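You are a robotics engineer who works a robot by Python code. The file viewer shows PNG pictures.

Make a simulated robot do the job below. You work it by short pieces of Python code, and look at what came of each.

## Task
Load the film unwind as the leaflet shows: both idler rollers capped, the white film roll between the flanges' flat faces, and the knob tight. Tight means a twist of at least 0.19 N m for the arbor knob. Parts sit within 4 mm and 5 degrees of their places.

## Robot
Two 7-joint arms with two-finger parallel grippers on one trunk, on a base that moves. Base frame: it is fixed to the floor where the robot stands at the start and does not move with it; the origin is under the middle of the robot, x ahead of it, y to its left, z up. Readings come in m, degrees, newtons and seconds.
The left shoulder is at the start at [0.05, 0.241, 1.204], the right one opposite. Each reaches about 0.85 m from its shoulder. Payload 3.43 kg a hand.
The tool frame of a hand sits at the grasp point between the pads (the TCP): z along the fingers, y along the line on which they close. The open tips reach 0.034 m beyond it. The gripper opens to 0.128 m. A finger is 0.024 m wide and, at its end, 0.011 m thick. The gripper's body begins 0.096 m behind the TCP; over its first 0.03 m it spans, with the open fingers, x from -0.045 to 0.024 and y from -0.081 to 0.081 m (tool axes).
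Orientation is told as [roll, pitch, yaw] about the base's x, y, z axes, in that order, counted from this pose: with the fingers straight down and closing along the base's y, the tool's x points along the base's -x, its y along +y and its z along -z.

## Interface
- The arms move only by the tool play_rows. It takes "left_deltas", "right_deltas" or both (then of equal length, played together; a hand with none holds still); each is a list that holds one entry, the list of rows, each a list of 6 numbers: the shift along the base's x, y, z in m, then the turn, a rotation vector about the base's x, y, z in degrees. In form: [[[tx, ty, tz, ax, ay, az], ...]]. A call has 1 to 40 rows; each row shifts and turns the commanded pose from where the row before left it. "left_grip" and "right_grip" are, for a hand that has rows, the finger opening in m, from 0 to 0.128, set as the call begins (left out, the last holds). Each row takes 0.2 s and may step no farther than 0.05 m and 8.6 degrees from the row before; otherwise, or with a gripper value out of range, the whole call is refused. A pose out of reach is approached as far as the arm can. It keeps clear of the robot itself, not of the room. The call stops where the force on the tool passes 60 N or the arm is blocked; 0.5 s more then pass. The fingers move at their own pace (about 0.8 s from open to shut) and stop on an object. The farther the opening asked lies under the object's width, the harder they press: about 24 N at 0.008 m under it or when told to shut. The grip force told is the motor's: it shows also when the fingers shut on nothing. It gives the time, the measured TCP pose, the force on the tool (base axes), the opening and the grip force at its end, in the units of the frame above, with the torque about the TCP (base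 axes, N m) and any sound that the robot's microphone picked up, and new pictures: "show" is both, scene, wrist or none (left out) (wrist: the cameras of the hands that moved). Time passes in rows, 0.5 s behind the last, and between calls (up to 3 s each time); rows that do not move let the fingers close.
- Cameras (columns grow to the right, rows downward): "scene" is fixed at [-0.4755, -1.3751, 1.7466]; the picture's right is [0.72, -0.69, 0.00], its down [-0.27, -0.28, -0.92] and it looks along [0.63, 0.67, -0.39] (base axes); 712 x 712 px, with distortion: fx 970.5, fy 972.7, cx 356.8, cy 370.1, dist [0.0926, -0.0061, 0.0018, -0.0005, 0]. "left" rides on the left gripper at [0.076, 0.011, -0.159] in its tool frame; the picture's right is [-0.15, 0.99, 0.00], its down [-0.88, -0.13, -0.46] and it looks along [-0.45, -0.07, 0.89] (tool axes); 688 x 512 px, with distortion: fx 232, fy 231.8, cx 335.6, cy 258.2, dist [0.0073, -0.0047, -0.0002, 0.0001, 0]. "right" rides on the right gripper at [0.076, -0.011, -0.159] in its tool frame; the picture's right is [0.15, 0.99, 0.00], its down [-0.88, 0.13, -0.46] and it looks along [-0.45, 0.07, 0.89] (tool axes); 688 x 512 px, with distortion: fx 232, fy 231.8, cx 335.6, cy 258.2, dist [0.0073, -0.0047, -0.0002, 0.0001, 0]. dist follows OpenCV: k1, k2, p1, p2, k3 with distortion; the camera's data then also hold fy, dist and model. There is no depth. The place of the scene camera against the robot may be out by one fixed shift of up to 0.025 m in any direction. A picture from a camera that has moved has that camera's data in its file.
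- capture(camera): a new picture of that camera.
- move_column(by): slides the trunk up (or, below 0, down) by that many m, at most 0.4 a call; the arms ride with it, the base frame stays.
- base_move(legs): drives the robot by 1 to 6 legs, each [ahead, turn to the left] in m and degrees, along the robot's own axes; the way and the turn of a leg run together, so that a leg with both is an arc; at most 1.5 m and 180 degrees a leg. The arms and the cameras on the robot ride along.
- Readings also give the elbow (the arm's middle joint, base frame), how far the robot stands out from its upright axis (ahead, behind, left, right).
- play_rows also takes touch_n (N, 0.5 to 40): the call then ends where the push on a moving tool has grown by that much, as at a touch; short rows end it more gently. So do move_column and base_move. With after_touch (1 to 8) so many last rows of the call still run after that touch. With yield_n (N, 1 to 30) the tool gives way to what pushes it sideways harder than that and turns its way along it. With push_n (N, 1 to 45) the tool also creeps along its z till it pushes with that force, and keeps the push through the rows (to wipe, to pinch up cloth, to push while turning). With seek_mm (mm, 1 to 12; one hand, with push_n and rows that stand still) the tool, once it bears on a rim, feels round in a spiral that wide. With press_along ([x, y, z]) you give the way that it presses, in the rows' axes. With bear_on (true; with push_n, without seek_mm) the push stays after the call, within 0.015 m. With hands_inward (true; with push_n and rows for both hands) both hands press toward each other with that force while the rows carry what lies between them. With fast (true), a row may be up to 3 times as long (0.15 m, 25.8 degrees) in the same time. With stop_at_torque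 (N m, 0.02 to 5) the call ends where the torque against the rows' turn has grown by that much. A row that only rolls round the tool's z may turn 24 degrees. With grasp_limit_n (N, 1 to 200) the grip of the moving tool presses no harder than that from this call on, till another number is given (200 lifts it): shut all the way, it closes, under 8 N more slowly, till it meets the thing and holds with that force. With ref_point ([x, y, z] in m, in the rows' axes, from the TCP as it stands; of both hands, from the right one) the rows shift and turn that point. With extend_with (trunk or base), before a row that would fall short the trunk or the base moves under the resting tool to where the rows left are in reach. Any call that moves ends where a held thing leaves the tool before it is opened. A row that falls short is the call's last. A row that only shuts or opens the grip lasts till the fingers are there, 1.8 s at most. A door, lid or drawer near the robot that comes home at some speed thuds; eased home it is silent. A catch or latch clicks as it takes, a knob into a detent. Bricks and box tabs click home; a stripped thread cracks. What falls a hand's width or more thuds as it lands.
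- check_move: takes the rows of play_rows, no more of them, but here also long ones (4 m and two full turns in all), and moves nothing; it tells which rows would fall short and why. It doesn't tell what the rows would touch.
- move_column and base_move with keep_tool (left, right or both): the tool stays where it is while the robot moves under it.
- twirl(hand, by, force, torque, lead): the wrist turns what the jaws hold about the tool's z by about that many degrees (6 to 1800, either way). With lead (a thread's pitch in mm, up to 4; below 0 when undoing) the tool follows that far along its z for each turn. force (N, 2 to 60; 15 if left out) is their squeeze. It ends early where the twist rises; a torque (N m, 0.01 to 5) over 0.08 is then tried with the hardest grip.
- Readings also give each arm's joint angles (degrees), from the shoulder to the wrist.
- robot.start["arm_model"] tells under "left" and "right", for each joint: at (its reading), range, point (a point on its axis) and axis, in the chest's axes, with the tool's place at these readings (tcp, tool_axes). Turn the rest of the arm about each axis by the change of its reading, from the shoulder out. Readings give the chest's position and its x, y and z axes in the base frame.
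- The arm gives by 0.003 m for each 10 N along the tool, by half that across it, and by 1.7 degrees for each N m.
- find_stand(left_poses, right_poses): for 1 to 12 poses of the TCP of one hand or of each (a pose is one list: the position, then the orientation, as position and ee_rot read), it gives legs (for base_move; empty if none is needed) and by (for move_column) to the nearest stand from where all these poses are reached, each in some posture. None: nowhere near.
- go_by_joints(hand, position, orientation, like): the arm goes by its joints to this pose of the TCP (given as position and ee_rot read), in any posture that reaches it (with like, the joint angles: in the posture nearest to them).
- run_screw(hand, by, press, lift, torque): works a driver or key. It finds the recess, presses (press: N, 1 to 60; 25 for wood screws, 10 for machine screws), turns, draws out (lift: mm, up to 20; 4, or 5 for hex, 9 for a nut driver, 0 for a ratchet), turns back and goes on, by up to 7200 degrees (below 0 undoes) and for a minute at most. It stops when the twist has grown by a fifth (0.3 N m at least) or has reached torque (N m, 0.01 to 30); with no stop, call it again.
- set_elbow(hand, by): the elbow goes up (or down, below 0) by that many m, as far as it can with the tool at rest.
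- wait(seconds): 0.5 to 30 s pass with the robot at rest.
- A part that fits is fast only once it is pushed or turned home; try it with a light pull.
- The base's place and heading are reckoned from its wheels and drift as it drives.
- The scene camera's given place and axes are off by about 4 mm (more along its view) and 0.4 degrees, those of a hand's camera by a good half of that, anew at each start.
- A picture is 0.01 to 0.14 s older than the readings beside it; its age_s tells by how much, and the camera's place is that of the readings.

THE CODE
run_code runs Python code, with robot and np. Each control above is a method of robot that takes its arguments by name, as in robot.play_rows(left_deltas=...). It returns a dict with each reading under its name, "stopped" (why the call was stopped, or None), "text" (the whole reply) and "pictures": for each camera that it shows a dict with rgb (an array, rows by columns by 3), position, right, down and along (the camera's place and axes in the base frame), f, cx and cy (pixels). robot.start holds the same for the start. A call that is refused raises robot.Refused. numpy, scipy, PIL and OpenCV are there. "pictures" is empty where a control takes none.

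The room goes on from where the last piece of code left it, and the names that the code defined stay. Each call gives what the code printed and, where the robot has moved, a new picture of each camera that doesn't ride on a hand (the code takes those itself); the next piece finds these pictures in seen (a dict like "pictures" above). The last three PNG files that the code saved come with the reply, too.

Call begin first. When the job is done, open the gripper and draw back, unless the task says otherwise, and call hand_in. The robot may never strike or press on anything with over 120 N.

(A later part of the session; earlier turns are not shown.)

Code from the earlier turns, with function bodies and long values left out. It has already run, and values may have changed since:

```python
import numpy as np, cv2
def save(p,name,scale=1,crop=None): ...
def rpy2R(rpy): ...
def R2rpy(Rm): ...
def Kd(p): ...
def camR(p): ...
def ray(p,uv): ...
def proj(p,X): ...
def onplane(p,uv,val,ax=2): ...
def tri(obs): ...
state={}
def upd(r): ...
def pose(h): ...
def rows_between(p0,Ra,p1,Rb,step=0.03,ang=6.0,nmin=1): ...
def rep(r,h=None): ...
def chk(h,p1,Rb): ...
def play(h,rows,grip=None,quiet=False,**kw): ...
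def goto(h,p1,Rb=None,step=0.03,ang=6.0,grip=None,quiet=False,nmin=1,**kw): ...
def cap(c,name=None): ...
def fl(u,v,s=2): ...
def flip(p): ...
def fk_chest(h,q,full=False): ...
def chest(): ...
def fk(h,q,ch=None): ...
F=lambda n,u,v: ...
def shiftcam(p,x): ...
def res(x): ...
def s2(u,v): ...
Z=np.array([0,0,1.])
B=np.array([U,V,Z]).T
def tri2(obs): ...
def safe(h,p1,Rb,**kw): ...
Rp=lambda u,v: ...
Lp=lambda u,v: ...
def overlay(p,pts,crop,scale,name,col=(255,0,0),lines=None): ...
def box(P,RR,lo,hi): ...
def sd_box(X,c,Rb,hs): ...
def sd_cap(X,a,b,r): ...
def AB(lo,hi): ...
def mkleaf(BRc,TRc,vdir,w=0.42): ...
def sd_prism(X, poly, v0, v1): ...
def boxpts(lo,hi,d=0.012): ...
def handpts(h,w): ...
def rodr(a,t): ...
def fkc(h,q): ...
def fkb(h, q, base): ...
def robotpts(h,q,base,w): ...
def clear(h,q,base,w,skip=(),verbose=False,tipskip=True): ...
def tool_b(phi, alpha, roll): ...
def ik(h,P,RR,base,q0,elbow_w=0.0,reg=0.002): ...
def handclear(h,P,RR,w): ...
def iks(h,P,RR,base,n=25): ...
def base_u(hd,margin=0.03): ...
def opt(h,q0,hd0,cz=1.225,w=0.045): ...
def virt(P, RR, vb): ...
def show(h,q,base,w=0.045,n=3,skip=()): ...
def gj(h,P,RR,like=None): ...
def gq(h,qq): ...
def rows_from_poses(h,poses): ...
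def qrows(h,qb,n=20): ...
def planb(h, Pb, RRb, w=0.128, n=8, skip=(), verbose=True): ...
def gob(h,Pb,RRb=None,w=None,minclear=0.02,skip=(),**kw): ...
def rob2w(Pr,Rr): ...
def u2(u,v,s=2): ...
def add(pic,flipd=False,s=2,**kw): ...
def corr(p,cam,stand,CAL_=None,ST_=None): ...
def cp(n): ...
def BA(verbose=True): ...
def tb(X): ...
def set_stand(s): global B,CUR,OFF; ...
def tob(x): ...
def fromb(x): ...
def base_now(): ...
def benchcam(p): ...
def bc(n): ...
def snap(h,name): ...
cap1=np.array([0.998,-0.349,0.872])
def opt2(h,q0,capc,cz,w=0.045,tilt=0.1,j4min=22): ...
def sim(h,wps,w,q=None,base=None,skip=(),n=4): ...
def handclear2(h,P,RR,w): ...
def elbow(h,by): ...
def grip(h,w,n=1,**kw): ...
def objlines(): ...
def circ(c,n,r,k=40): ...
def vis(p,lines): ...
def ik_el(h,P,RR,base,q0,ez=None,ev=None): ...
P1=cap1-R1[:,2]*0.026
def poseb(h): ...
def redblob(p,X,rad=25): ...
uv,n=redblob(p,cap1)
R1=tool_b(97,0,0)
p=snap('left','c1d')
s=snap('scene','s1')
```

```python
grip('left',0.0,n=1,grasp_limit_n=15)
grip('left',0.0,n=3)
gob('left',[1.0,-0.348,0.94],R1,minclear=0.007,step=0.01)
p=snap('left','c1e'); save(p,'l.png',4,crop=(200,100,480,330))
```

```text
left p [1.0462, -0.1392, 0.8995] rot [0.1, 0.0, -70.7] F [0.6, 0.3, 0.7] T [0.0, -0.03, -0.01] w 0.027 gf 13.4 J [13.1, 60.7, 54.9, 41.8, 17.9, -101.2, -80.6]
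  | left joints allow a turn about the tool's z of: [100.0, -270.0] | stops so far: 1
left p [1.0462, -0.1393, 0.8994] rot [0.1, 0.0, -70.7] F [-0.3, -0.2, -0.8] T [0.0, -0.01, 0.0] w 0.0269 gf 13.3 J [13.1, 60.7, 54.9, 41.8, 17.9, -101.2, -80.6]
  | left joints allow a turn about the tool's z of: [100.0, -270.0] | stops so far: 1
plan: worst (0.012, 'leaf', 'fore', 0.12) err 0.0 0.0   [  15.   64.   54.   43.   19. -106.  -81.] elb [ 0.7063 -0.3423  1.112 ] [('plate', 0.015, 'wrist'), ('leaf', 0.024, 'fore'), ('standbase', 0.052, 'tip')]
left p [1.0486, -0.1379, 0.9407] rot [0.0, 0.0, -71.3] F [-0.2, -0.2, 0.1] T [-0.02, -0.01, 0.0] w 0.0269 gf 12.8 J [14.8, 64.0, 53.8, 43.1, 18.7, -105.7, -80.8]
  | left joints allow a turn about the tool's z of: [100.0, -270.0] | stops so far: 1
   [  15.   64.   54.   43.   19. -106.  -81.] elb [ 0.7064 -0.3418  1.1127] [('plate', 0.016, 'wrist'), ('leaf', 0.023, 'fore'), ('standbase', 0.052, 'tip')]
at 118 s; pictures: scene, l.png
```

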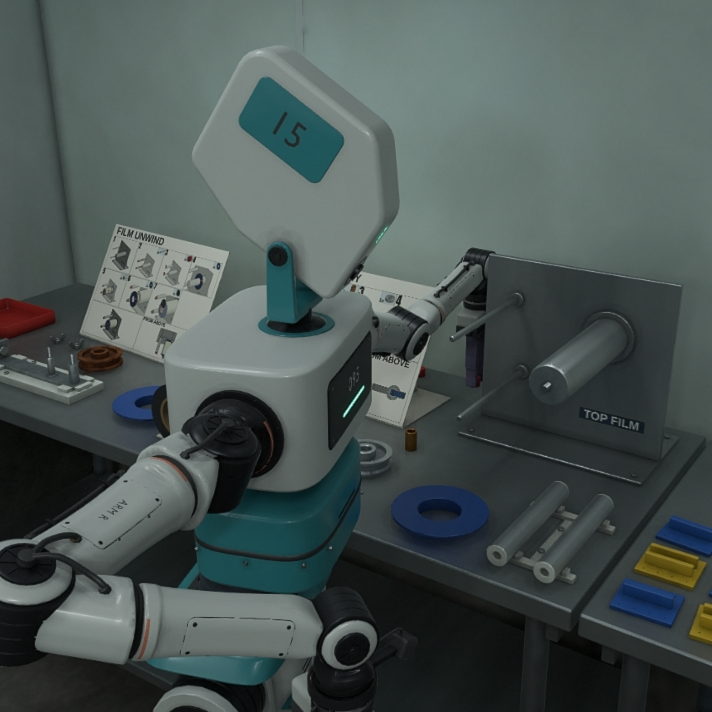

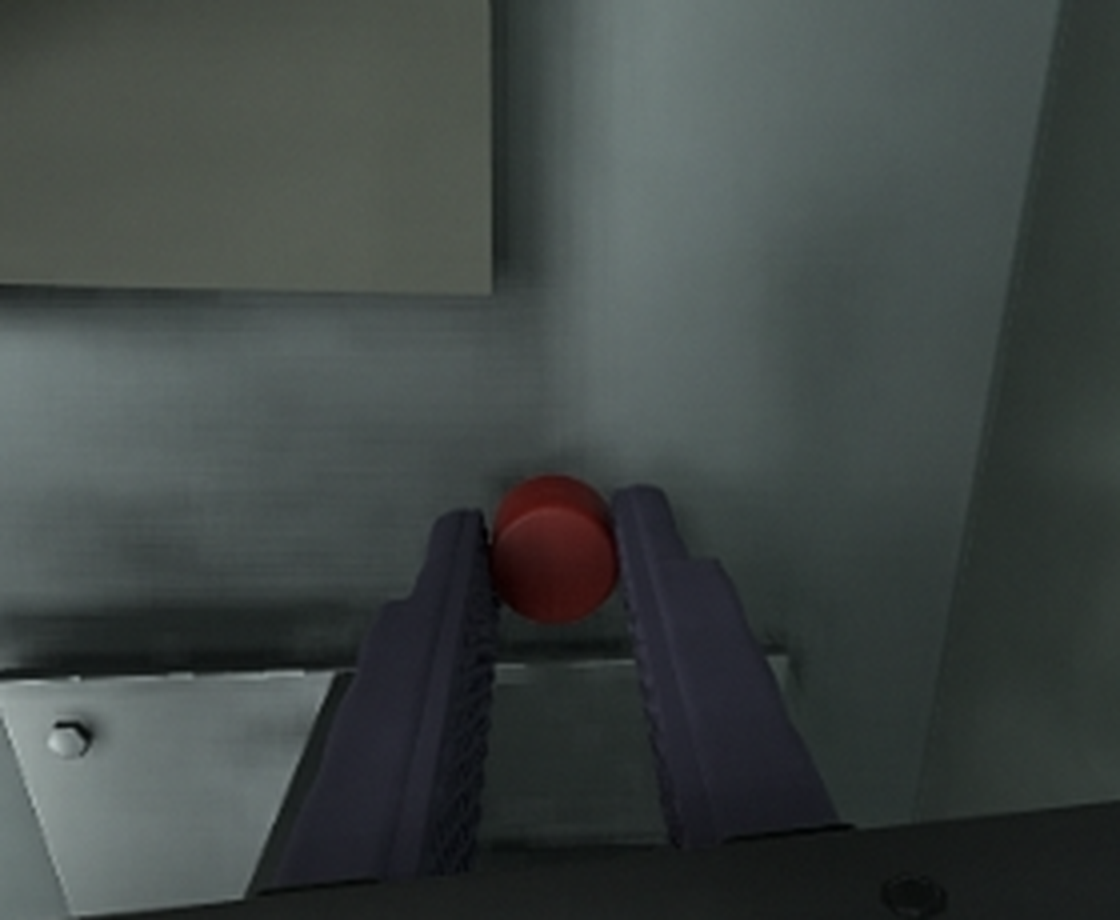

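```python
R1=tool_b(97,-0.7,0)
for Pb in ([1.004,-0.344,0.98],[1.005,-0.341,1.02],[1.004,-0.340,1.07],[1.002,-0.339,1.12],[0.998,-0.340,1.17]):
    gob('left',Pb,R1,minclear=0.01,step=0.015,quiet=True)
rep(state|{'text':''},'left')
Rp_=tool_b(80,0,0)
for tgt in ([0.68,-0.395],[0.78,-0.39],[0.66,-0.40]):
    print(tgt)
    wps=[([0.93,-0.345,1.18],Rp_),([0.85,-0.355,1.15],Rp_),([0.78,-0.37,1.08],Rp_),([tgt[0],-0.38,1.0],Rp_),([tgt[0],tgt[1],0.9],Rp_)]
    q=sim('left',wps,0.03,n=3)
```

```text
plan: worst (0.016, 'plate', 'wrist', 0.12) err 0.0 0.0   [  18.   68.   52.   42.   20. -109.  -81.] elb [ 0.714  -0.3392  1.1352] [('plate', 0.021, 'box'), ('leaf', 0.024, 'body'), ('pinU', 0.059, 'elbow')]
   [  17.   68.   52.   42.   20. -109.  -81.] elb [ 0.7136 -0.3388  1.1343] [('plate', 0.021, 'box'), ('leaf', 0.024, 'body'), ('pinU', 0.059, 'elbow')]
plan: worst (0.021, 'plate', 'box', 0.25) err 0.0 0.0   [  22.   73.   47.   41.   22. -112.  -81.] elb [ 0.7199 -0.3363  1.1593] [('leaf', 0.022, 'body'), ('plate', 0.023, 'box'), ('pinU', 0.063, 'elbow')]
left p [1.0507, -0.1341, 0.9775] rot [0.1, -0.6, -71.4] F [1.0, 0.0, -0.7] T [-0.02, 0.01, 0.01] w 0.0 gf 13.3 J [17.1, 67.9, 52.2, 42.6, 19.8, -109.2, -81.1]
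STOPPED stopped in row 1 (left hand): the held thing left the tool; the commanded pose is now the measured one
  | left joints allow a turn about the tool's z of: [100.0, -270.0] | heard: thud | stops so far: 1 | stopped in row 1 (left hand): the held thing left the tool; the commanded pose is now the measured one
   [  17.   68.   52.   43.   20. -109.  -81.] elb [ 0.7136 -0.3388  1.1332] [('plate', 0.02, 'box'), ('leaf', 0.024, 'body'), ('pinU', 0.059, 'elbow')]
plan: worst (0.02, 'plate', 'box', 0.12) err 0.0 0.0   [  28.   79.   36.   38.   29. -115.  -79.] elb [ 0.7245 -0.3284  1.1945] [('plate', 0.023, 'box'), ('leaf', 0.044, 'finger'), ('standgus', 0.077, 'box')]
   [  31.   80.   34.   38.   28. -115.  -80.] elb [ 0.725  -0.3306  1.1966] [('plate', 0.024, 'box'), ('leaf', 0.044, 'finger'), ('pinU', 0.078, 'elbow')]
plan: worst (0.022, 'plate', 'box', 0.5) err 0.0001 0.0   [  85.   87.  -34.   33.   44. -115.  -77.] elb [ 0.7239 -0.3205  1.2414] [('plate', 0.023, 'box'), ('leaf', 0.042, 'finger'), ('wall', 0.083, 'body')]
   [  14.   97.    9.   32.   75. -108.  -72.] elb [ 0.7159 -0.3033  1.2682] [('plate', 0.023, 'box'), ('leaf', 0.042, 'finger'), ('wall', 0.083, 'body')]
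plan: worst (0.025, 'plate', 'box', 0.12) err 0.0 0.0   [  -7.  106.   16.   22.   88. -108.  -77.] elb [ 0.7121 -0.3264  1.3124] [('leaf', 0.047, 'tip'), ('plate', 0.05, 'finger'), ('wall', 0.087, 'body')]
   [  -5.  106.   12.   22.   91. -107.  -77.] elb [ 0.7112 -0.3257  1.3149] [('leaf', 0.046, 'tip'), ('plate', 0.052, 'finger'), ('wall', 0.086, 'body')]
left p [1.0449, -0.1282, 1.1694] rot [0.1, -0.8, -71.1] F [0.7, -1.0, -0.5] T [-0.02, 0.01, 0.01] w 0.0 gf 13.1 J [-5.3, 106.5, 11.7, 22.1, 91.3, -107.3, -76.8]
  | 
[0.68, -0.395]
[ 0.93  -0.345  1.18 ] (0.032, 'leaf', 'tip') e 0.0   [  51.  112.  -36.   61.   94. -112.  -72.] elb [ 0.6748 -0.2323  1.3038] [('plate', 0.036, 'finger'), ('leaf', 0.041, 'tip'), ('standgus', 0.094, 'tip')]
[ 0.85  -0.355  1.15 ] (0.033, 'plate', 'finger') e 0.0   [  66.  125.  -54.   90.  104. -105.  -57.] elb [ 0.6256 -0.1731  1.3025] [('plate', 0.039, 'body'), ('leaf', 0.073, 'tip'), ('pinU', 0.091, 'finger')]
[ 0.78 -0.37  1.08] (0.045, 'plate', 'body') e 0.0   [ 73. 133. -68. 113. 104. -94. -46.] elb [ 0.5876 -0.1403  1.2915] [('pinU', 0.062, 'box'), ('plate', 0.088, 'body'), ('leaf', 0.105, 'tip')]
[ 0.68 -0.38  1.  ] (0.035, 'pinU', 'box') e 0.0   [ 76. 142. -83. 137.  96. -81. -33.] elb [ 0.5453 -0.1154  1.2834] [('pinU', 0.035, 'box'), ('bush', 0.071, 'tip'), ('pinL', 0.086, 'finger')]
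[ 0.68  -0.395  0.9  ] (0.029, 'bush', 'finger') e 0.0   [  76.  132. -106.  134.   78.  -65.  -25.] elb [ 0.5924 -0.1379  1.2648] [('bush', 0.029, 'finger'), ('pinU', 0.03, 'wrist'), ('pinL', 0.042, 'box')]
[0.78, -0.39]
[ 0.93  -0.345  1.18 ] (0.032, 'leaf', 'tip') e 0.0   [  51.  112.  -36.   61.   94. -112.  -72.] elb [ 0.6748 -0.2323  1.3038] [('plate', 0.036, 'finger'), ('leaf', 0.041, 'tip'), ('standgus', 0.094, 'tip')]
[ 0.85  -0.355  1.15 ] (0.033, 'plate', 'finger') e 0.0   [  66.  125.  -54.   90.  104. -105.  -57.] elb [ 0.6256 -0.1731  1.3025] [('plate', 0.039, 'body'), ('leaf', 0.073, 'tip'), ('pinU', 0.091, 'finger')]
[ 0.78 -0.37  1.08] (0.045, 'plate', 'body') e 0.0   [ 73. 133. -68. 113. 104. -94. -46.] elb [ 0.5876 -0.1403  1.2915] [('pinU', 0.062, 'box'), ('plate', 0.088, 'body'), ('leaf', 0.105, 'tip')]
[ 0.78 -0.38  1.  ] (0.035, 'pinU', 'box') e 0.0   [ 74. 131. -83. 116.  97. -81. -44.] elb [ 0.5981 -0.1447  1.2803] [('pinU', 0.035, 'box'), ('bush', 0.064, 'tip'), ('plate', 0.086, 'body')]
[ 0.78 -0.39  0.9 ] (0.007, 'bush', 'finger') e 0.0   [  74.  124. -100.  113.   89.  -65.  -40.] elb [ 0.6277 -0.1652  1.2651] [('bush', 0.007, 'finger'), ('pinU', 0.029, 'wrist'), ('standbase', 0.035, 'tip')]
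[0.66, -0.4]
[ 0.93  -0.345  1.18 ] (0.032, 'leaf', 'tip') e 0.0   [  51.  112.  -36.   61.   94. -112.  -72.] elb [ 0.6748 -0.2323  1.3038] [('plate', 0.036, 'finger'), ('leaf', 0.041, 'tip'), ('standgus', 0.094, 'tip')]
[ 0.85  -0.355  1.15 ] (0.033, 'plate', 'finger') e 0.0   [  66.  125.  -54.   90.  104. -105.  -57.] elb [ 0.6256 -0.1731  1.3025] [('plate', 0.039, 'body'), ('leaf', 0.073, 'tip'), ('pinU', 0.091, 'finger')]
[ 0.78 -0.37  1.08] (0.045, 'plate', 'body') e 0.0   [ 73. 133. -68. 113. 104. -94. -46.] elb [ 0.5876 -0.1403  1.2915] [('pinU', 0.062, 'box'), ('plate', 0.088, 'body'), ('leaf', 0.105, 'tip')]
[ 0.66 -0.38  1.  ] (0.035, 'pinU', 'box') e 0.0   [ 76. 144. -83. 142.  96. -81. -31.] elb [ 0.5345 -0.1109  1.2833] [('pinU', 0.035, 'box'), ('bush', 0.08, 'tip'), ('pinL', 0.086, 'finger')]
[ 0.66 -0.4   0.9 ] (0.03, 'pinU', 'wrist') e 0.0   [  77.  132. -107.  138.   75.  -66.  -21.] elb [ 0.5907 -0.1365  1.263 ] [('pinU', 0.03, 'wrist'), ('pinL', 0.037, 'box'), ('bush', 0.047, 'finger')]
at 125 s; pictures: scene
```

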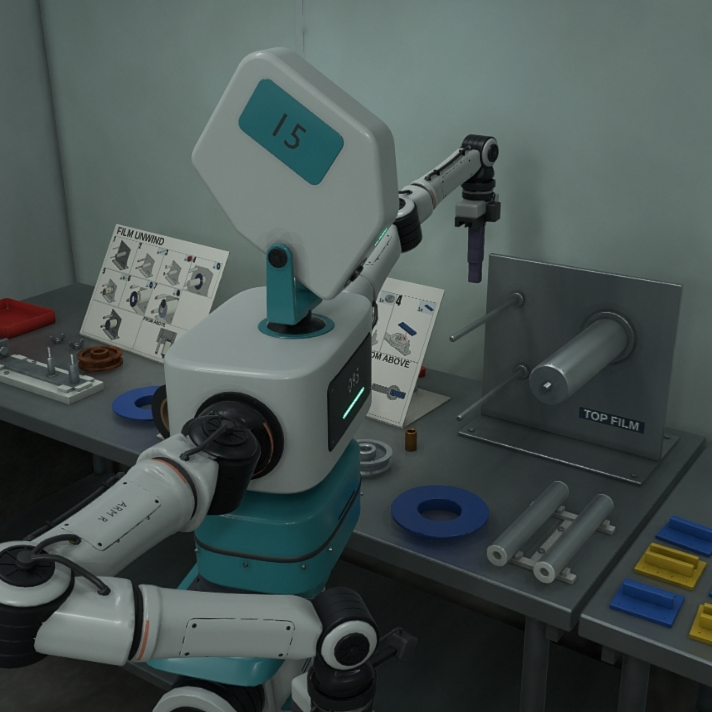

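```python
grip('left',0.07)
p=snap('left','c1f'); save(p,'l.png',2)
s=snap('scene','s1'); save(s,'s.png',2)
```

```text
left p [1.0452, -0.1284, 1.1694] rot [0.1, -0.9, -71.0] F [-0.6, 0.0, -0.2] T [-0.02, -0.01, 0.01] w 0.0698 gf 0.0 J [-5.5, 106.5, 11.9, 22.0, 91.4, -107.3, -76.8]
  | left joints allow a turn about the tool's z of: [90.0, -250.0] | stops so far: 1
at 126 s; pictures: scene, l.png, s.png
```

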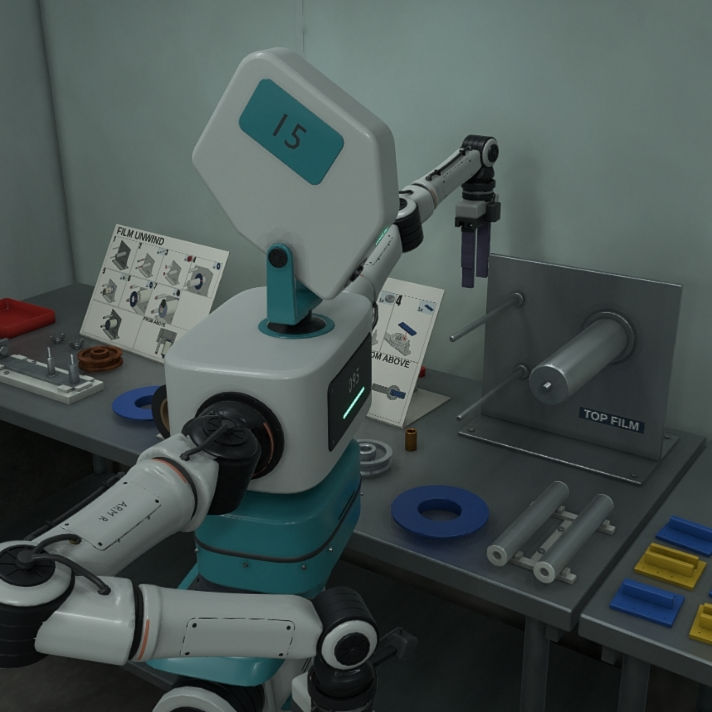

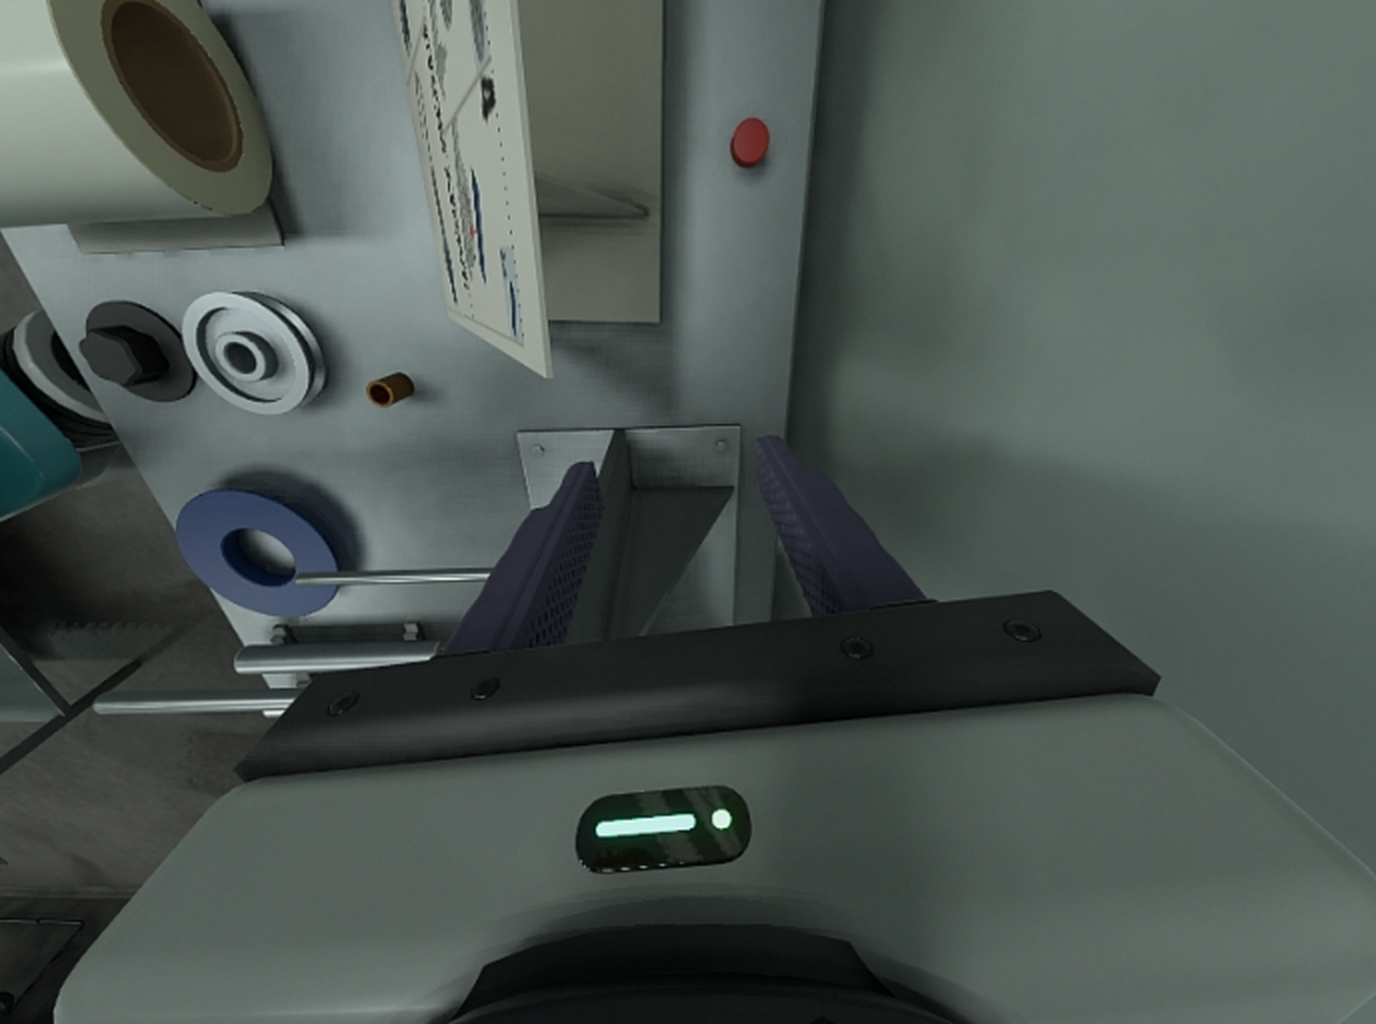

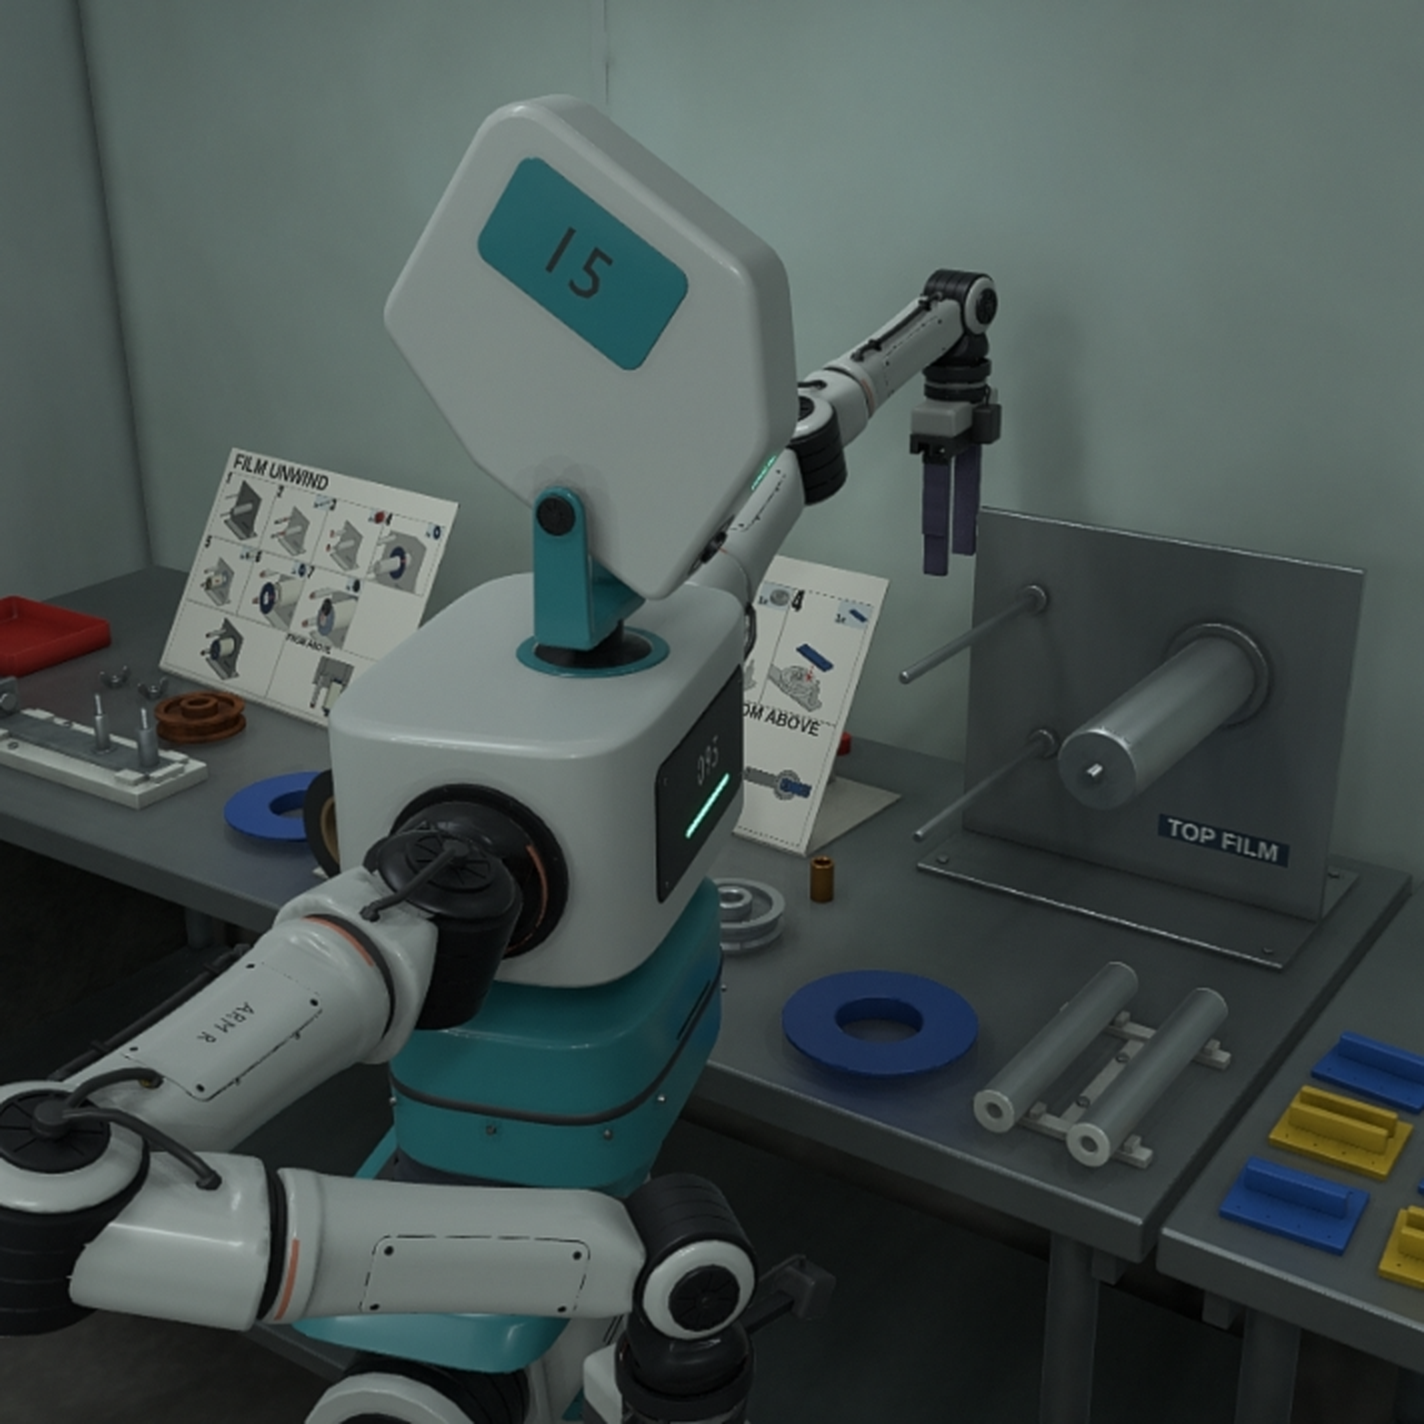

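```python
grip('left',0.128)
gob('left',[0.99,-0.33,1.21],tool_b(70,20,0),w=0.07,minclear=0.01,quiet=True)
p=snap('left','f1'); save(p,'l1.png',2)
gob('left',[1.03,-0.38,1.29],tool_b(10,40,0),minclear=0.01,quiet=True)
gob('left',[1.06,-0.58,1.29],tool_b(-25,40,0),quiet=True)
p=snap('left','f2'); save(p,'l2.png',2)
```

```text
left p [1.0451, -0.1283, 1.1693] rot [0.1, -0.7, -71.1] F [0.1, 0.2, 0.5] T [0.0, 0.0, -0.06] w 0.128 gf 0.1 J [-5.5, 106.5, 11.9, 22.0, 91.4, -107.3, -76.8]
  | left joints allow a turn about the tool's z of: [90.0, -250.0] | stops so far: 1
plan: worst (0.03, 'leaf', 'tip', 0.25) err 0.0 0.0   [  10.  109.   -2.   45.   77. -110.  -92.] elb [ 0.6995 -0.3018  1.3294] [('leaf', 0.051, 'tip'), ('plate', 0.063, 'finger'), ('wall', 0.105, 'body')]
   [   9.  109.   -1.   45.   76. -110.  -92.] elb [ 0.7005 -0.3033  1.3277] [('leaf', 0.05, 'tip'), ('plate', 0.062, 'finger'), ('wall', 0.104, 'body')]
plan: worst (0.059, 'leaf', 'tip', 0.12) err 0.0 0.0   [  41.  113.  -19.   71.   69.  -91. -136.] elb [ 0.6737 -0.2432  1.3259] [('wall', 0.086, 'tip'), ('plate', 0.096, 'finger'), ('standgus', 0.146, 'tip')]
   [  41.  115.  -21.   71.   72.  -90. -135.] elb [ 0.6694 -0.2407  1.3339] [('wall', 0.088, 'tip'), ('plate', 0.095, 'finger'), ('standgus', 0.145, 'tip')]
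plan: worst (0.04, 'wall', 'tip', 1.0) err 0.0 0.0   [ -10.  116.   16.   50.   97.  -71. -165.] elb [ 0.6967 -0.3482  1.3647] [('wall', 0.04, 'tip'), ('plate', 0.086, 'finger'), ('arbor', 0.141, 'tip')]
   [ -12.  116.   19.   49.   97.  -72. -165.] elb [ 0.698  -0.3516  1.3631] [('wall', 0.041, 'tip'), ('plate', 0.087, 'finger'), ('arbor', 0.142, 'tip')]
at 134 s; pictures: scene, l1.png, l2.png
```

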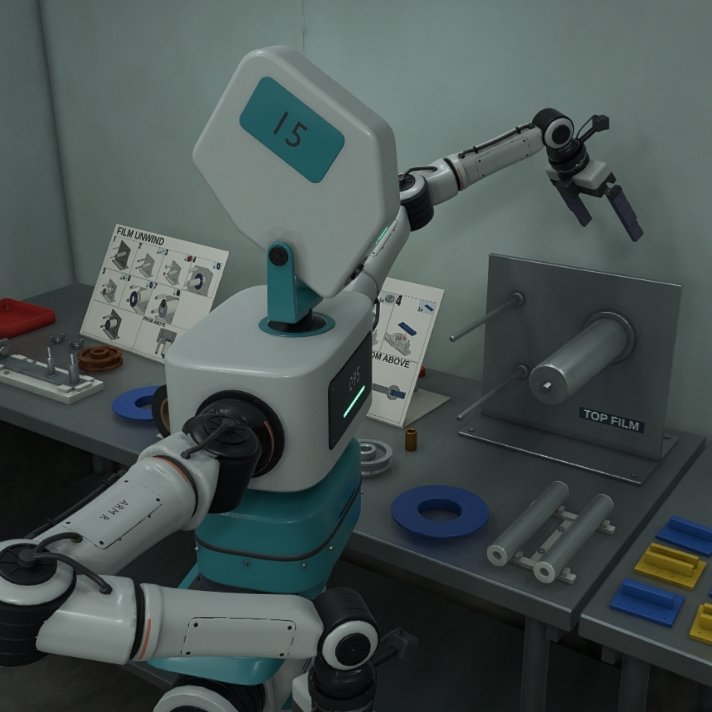

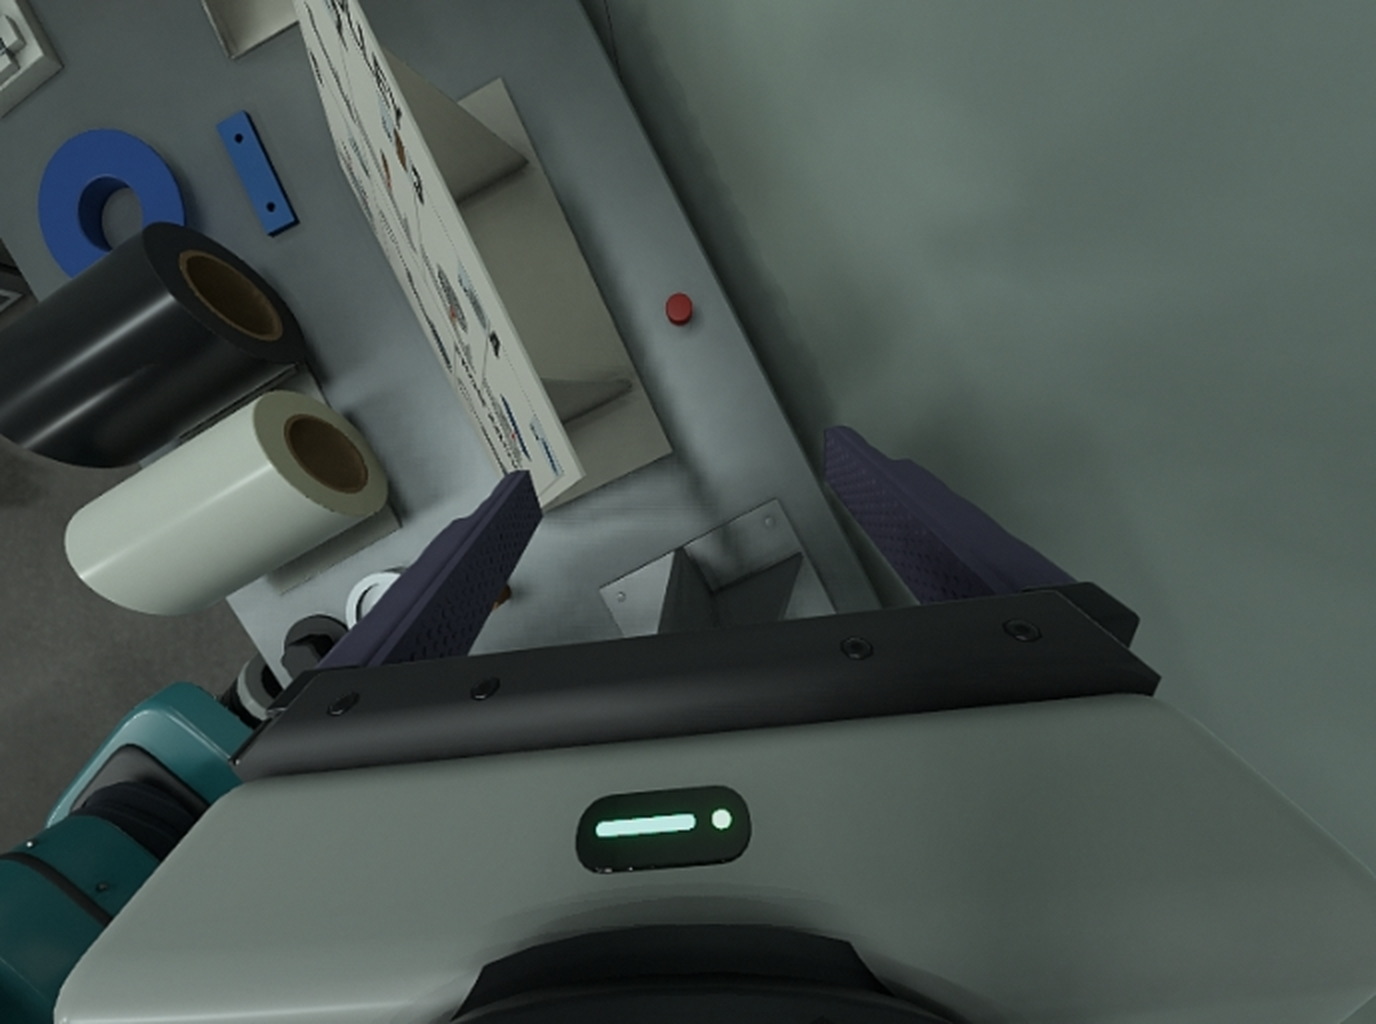

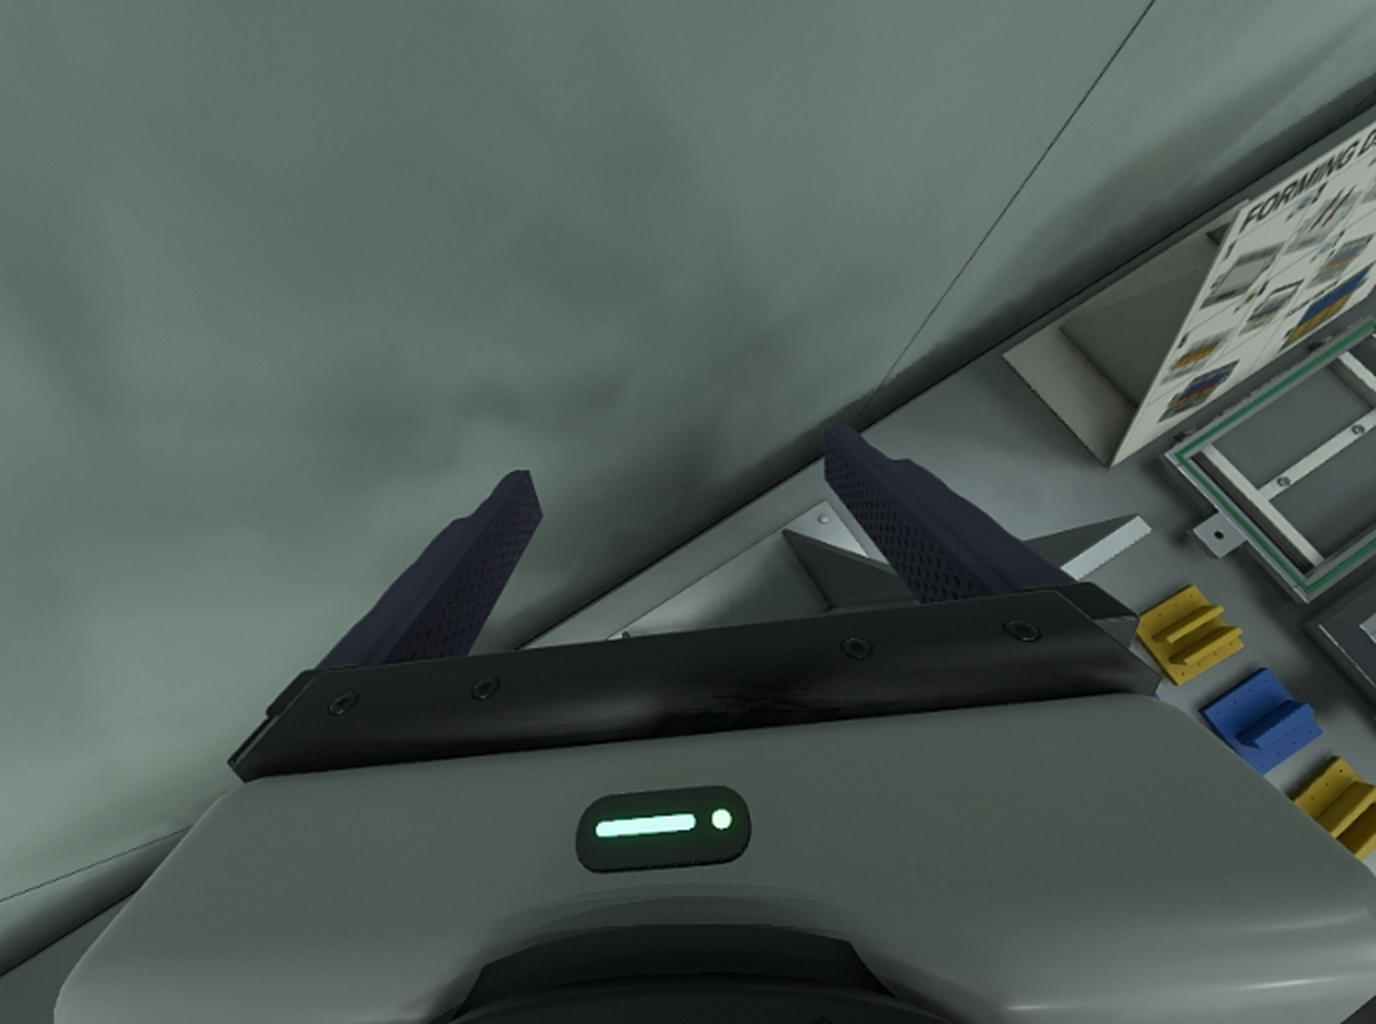

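```python
gob('left',[1.03,-0.38,1.29],tool_b(10,40,0),minclear=0.01,quiet=True)
print(poseb('right'),state['right_joint angles'])
for Pb,RRb in (([0.15,-0.85,0.68],tool_b(30,60,0)),([0.2,-0.85,0.66],tool_b(30,65,90)),([0.2,-0.85,0.66],tool_b(30,65,-90))):
    planb('right',Pb,RRb)
```

```text
plan: worst (0.049, 'wall', 'tip', 0.12) err 0.0 0.0   [  41.  115.  -21.   71.   71.  -90. -135.] elb [ 0.6704 -0.2415  1.3329] [('wall', 0.086, 'tip'), ('plate', 0.096, 'finger'), ('standgus', 0.146, 'tip')]
   [  41.  114.  -20.   71.   70.  -90. -135.] elb [ 0.6726 -0.2431  1.3295] [('wall', 0.086, 'tip'), ('plate', 0.095, 'finger'), ('standgus', 0.144, 'tip')]
(array([-0.1196, -0.7923,  0.9213]), array([[ 0.932 , -0.3624,  0.0039],
       [-0.3624, -0.932 ,  0.0004],
       [ 0.0035, -0.0017, -1.    ]])) [68.3, 102.9, -87.7, 136.0, -100.4, 73.4, -15.2]
plan: worst (0.302, 'table', 'body', 1.0) err 0.0 0.0   [  38.   31.  -78.   39.  -41.   70. -130.] elb [-0.1147 -0.7592  1.0114] [('table', 0.302, 'body'), ('white', 0.605, 'upper'), ('arbor', 0.636, 'tip')]
plan: worst (0.26, 'table', 'body', 1.0) err 0.0042 1.4   [ 40.  11. -75.   8. -40.  81. -50.] elb [-0.0101 -0.7537  0.9935] [('table', 0.26, 'body'), ('arbor', 0.557, 'tip'), ('pinL', 0.587, 'tip')]
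plan: worst (0.215, 'table', 'body', 1.0) err 0.0371 22.9   [  21.   31.  -48.   71.  -90.   59. -172.] elb [-0.1356 -0.7034  0.9763] [('table', 0.215, 'body'), ('arbor', 0.529, 'finger'), ('pinL', 0.558, 'tip')]
at 136 s; pictures: scene
```

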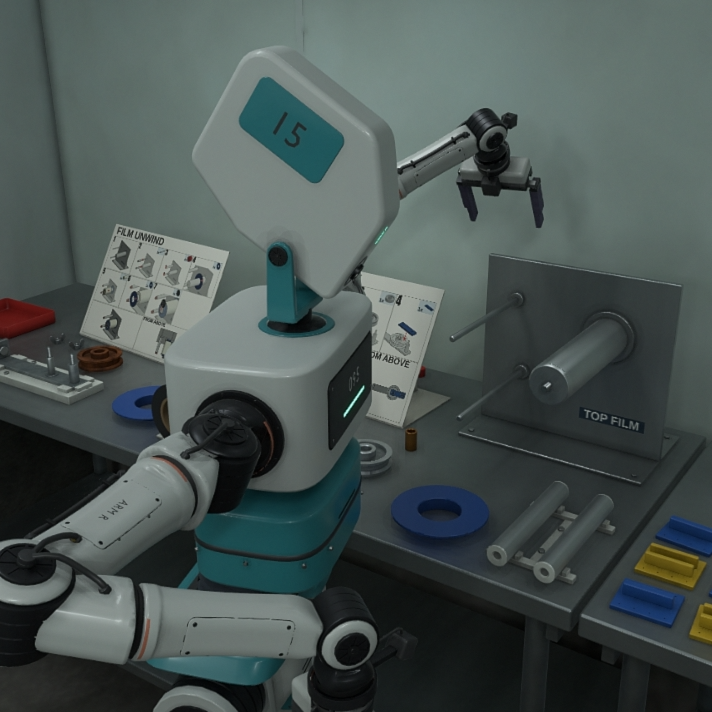

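```python
gob('right',[0.15,-0.85,0.68],tool_b(25,70,0))
p=snap('right','u1'); save(p,'r1.png',2)
im=(np.clip(p['rgb']/255.*3,0,1)**0.7*255).astype(np.uint8); save(im,'r2.png',3,crop=(100,60,560,330))
```

```text
plan: worst (0.323, 'table', 'body', 1.0) err 0.0001 0.0   [  36.   21.  -76.   15.  -30.   84. -141.] elb [-0.0628 -0.7505  0.9911] [('table', 0.323, 'body'), ('white', 0.605, 'upper'), ('arbor', 0.636, 'tip')]
right p [0.3198, -0.8034, 0.6824] rot [-0.3, 70.1, -143.5] F [-0.1, 0.7, -0.2] T [-0.01, -0.02, 0.01] w 0.128 gf 0.0 J [37.0, 22.0, -81.8, 17.5, -24.9, 83.1, -141.2]
  | right joints allow a turn about the tool's z of: [320.0, -30.0] | stops so far: 1
   [  37.   22.  -82.   18.  -25.   83. -141.] elb [-0.0692 -0.7525  0.9942] [('table', 0.322, 'body'), ('white', 0.605, 'upper'), ('arbor', 0.634, 'tip')]
at 139 s; pictures: scene, r1.png, r2.png
```

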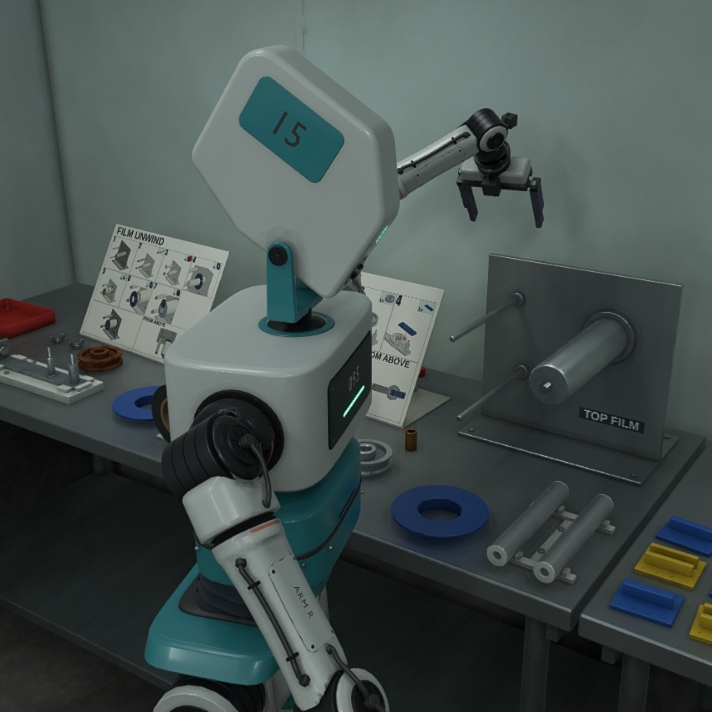

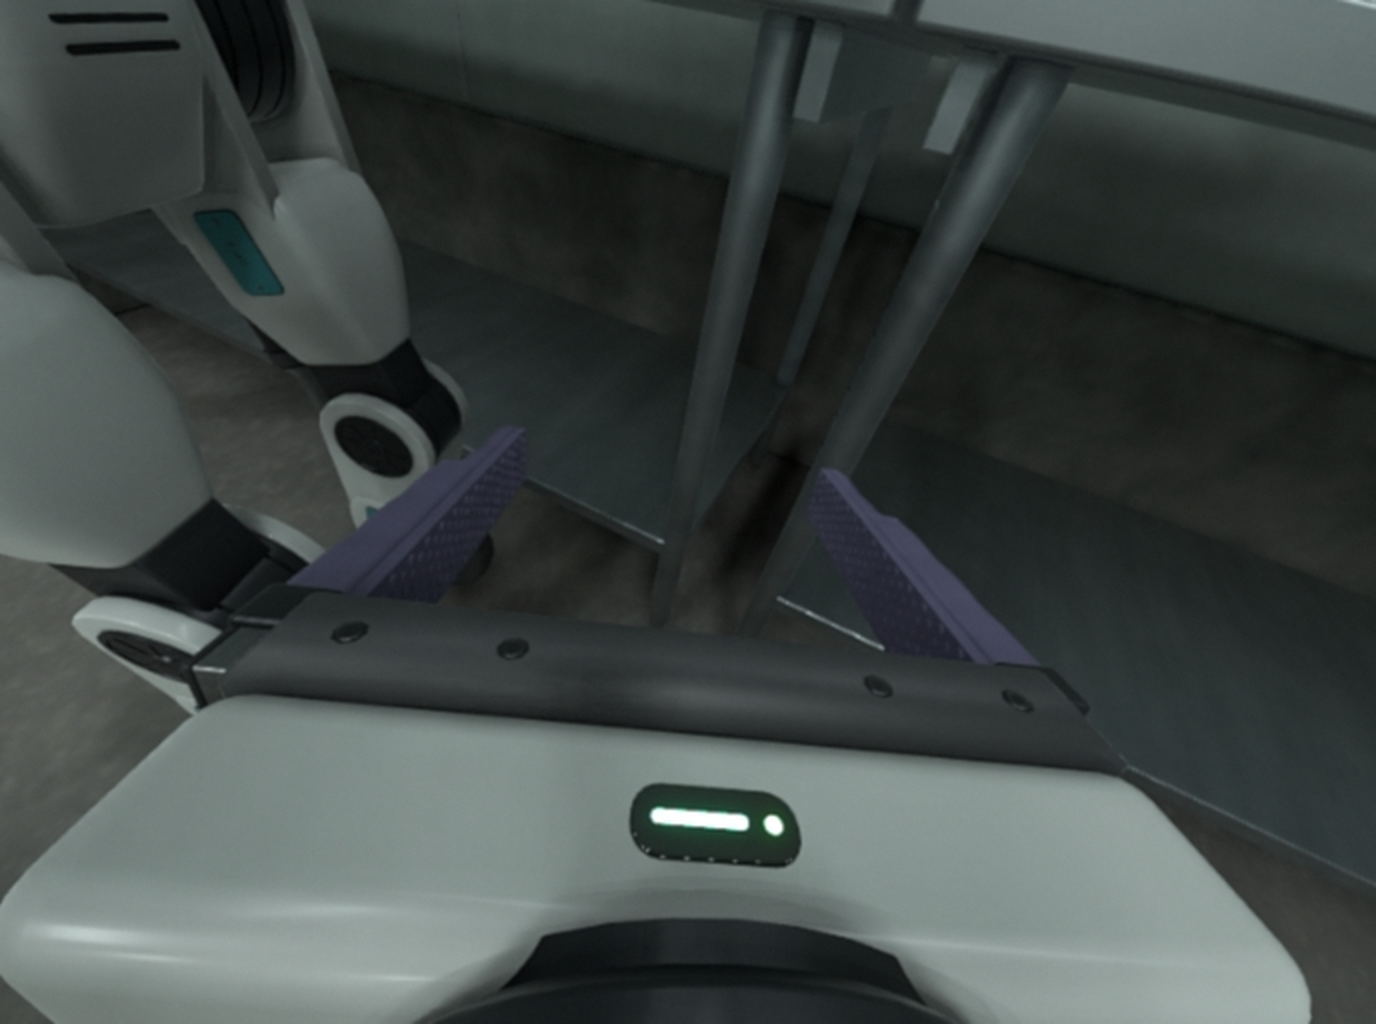

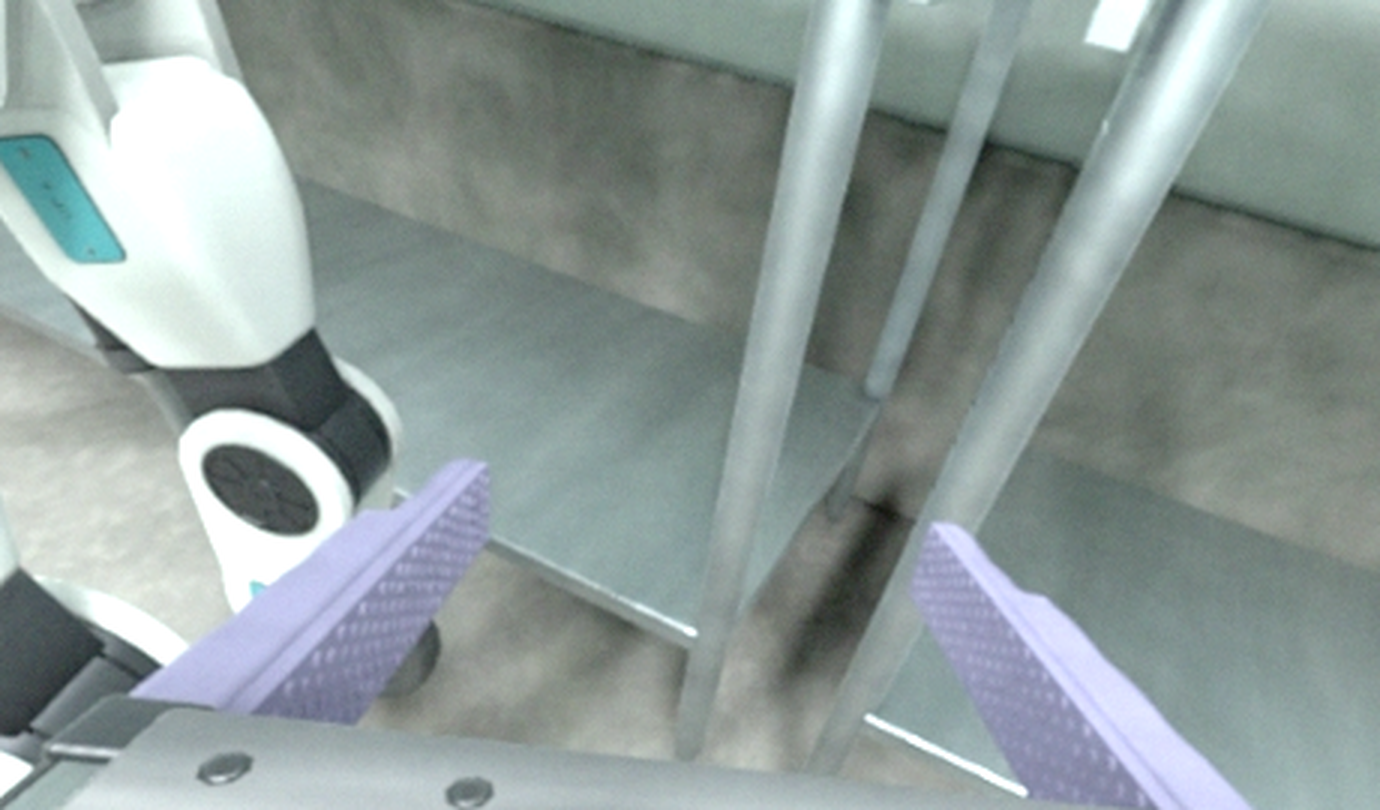

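```python
grip('left',0.05)
gob('left',[1.03,-0.25,1.21],tool_b(70,42,0),minclear=0.015,quiet=True)
gob('left',[1.045,-0.22,1.13],tool_b(82,32,0),minclear=0.015,quiet=True)
p=snap('left','f3'); save(p,'l1.png',2)
```

```text
left p [1.0864, -0.1646, 1.2878] rot [-0.1, 40.0, -157.9] F [0.3, 0.1, -0.3] T [-0.02, -0.01, 0.02] w 0.0503 gf 0.1 J [40.9, 113.7, -20.4, 71.5, 70.0, -90.0, -134.5]
  | left joints allow a turn about the tool's z of: [40.0, -320.0] | stops so far: 1
plan: worst (0.069, 'plate', 'box', 0.75) err 0.0 0.0   [  16.  107.  -15.   47.   59. -102.  -95.] elb [ 0.7018 -0.2951  1.3178] [('leaf', 0.072, 'tip'), ('plate', 0.072, 'box'), ('wall', 0.078, 'body')]
   [  20.  107.  -18.   49.   56. -103.  -95.] elb [ 0.7003 -0.2885  1.3141] [('leaf', 0.071, 'tip'), ('plate', 0.073, 'box'), ('wall', 0.081, 'body')]
plan: worst (0.045, 'leaf', 'finger', 1.0) err 0.0022 0.7   [ -42.  105.   17.    8.   86.  -91. -102.] elb [ 0.7269 -0.3692  1.2796] [('leaf', 0.045, 'finger'), ('wall', 0.051, 'body'), ('plate', 0.07, 'fore')]
   [-22. 107. -16.  20.  99. -88. -96.] elb [ 0.7206 -0.3448  1.2994] [('leaf', 0.046, 'finger'), ('wall', 0.051, 'body'), ('plate', 0.076, 'box')]
at 148 s; pictures: scene, l1.png
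```

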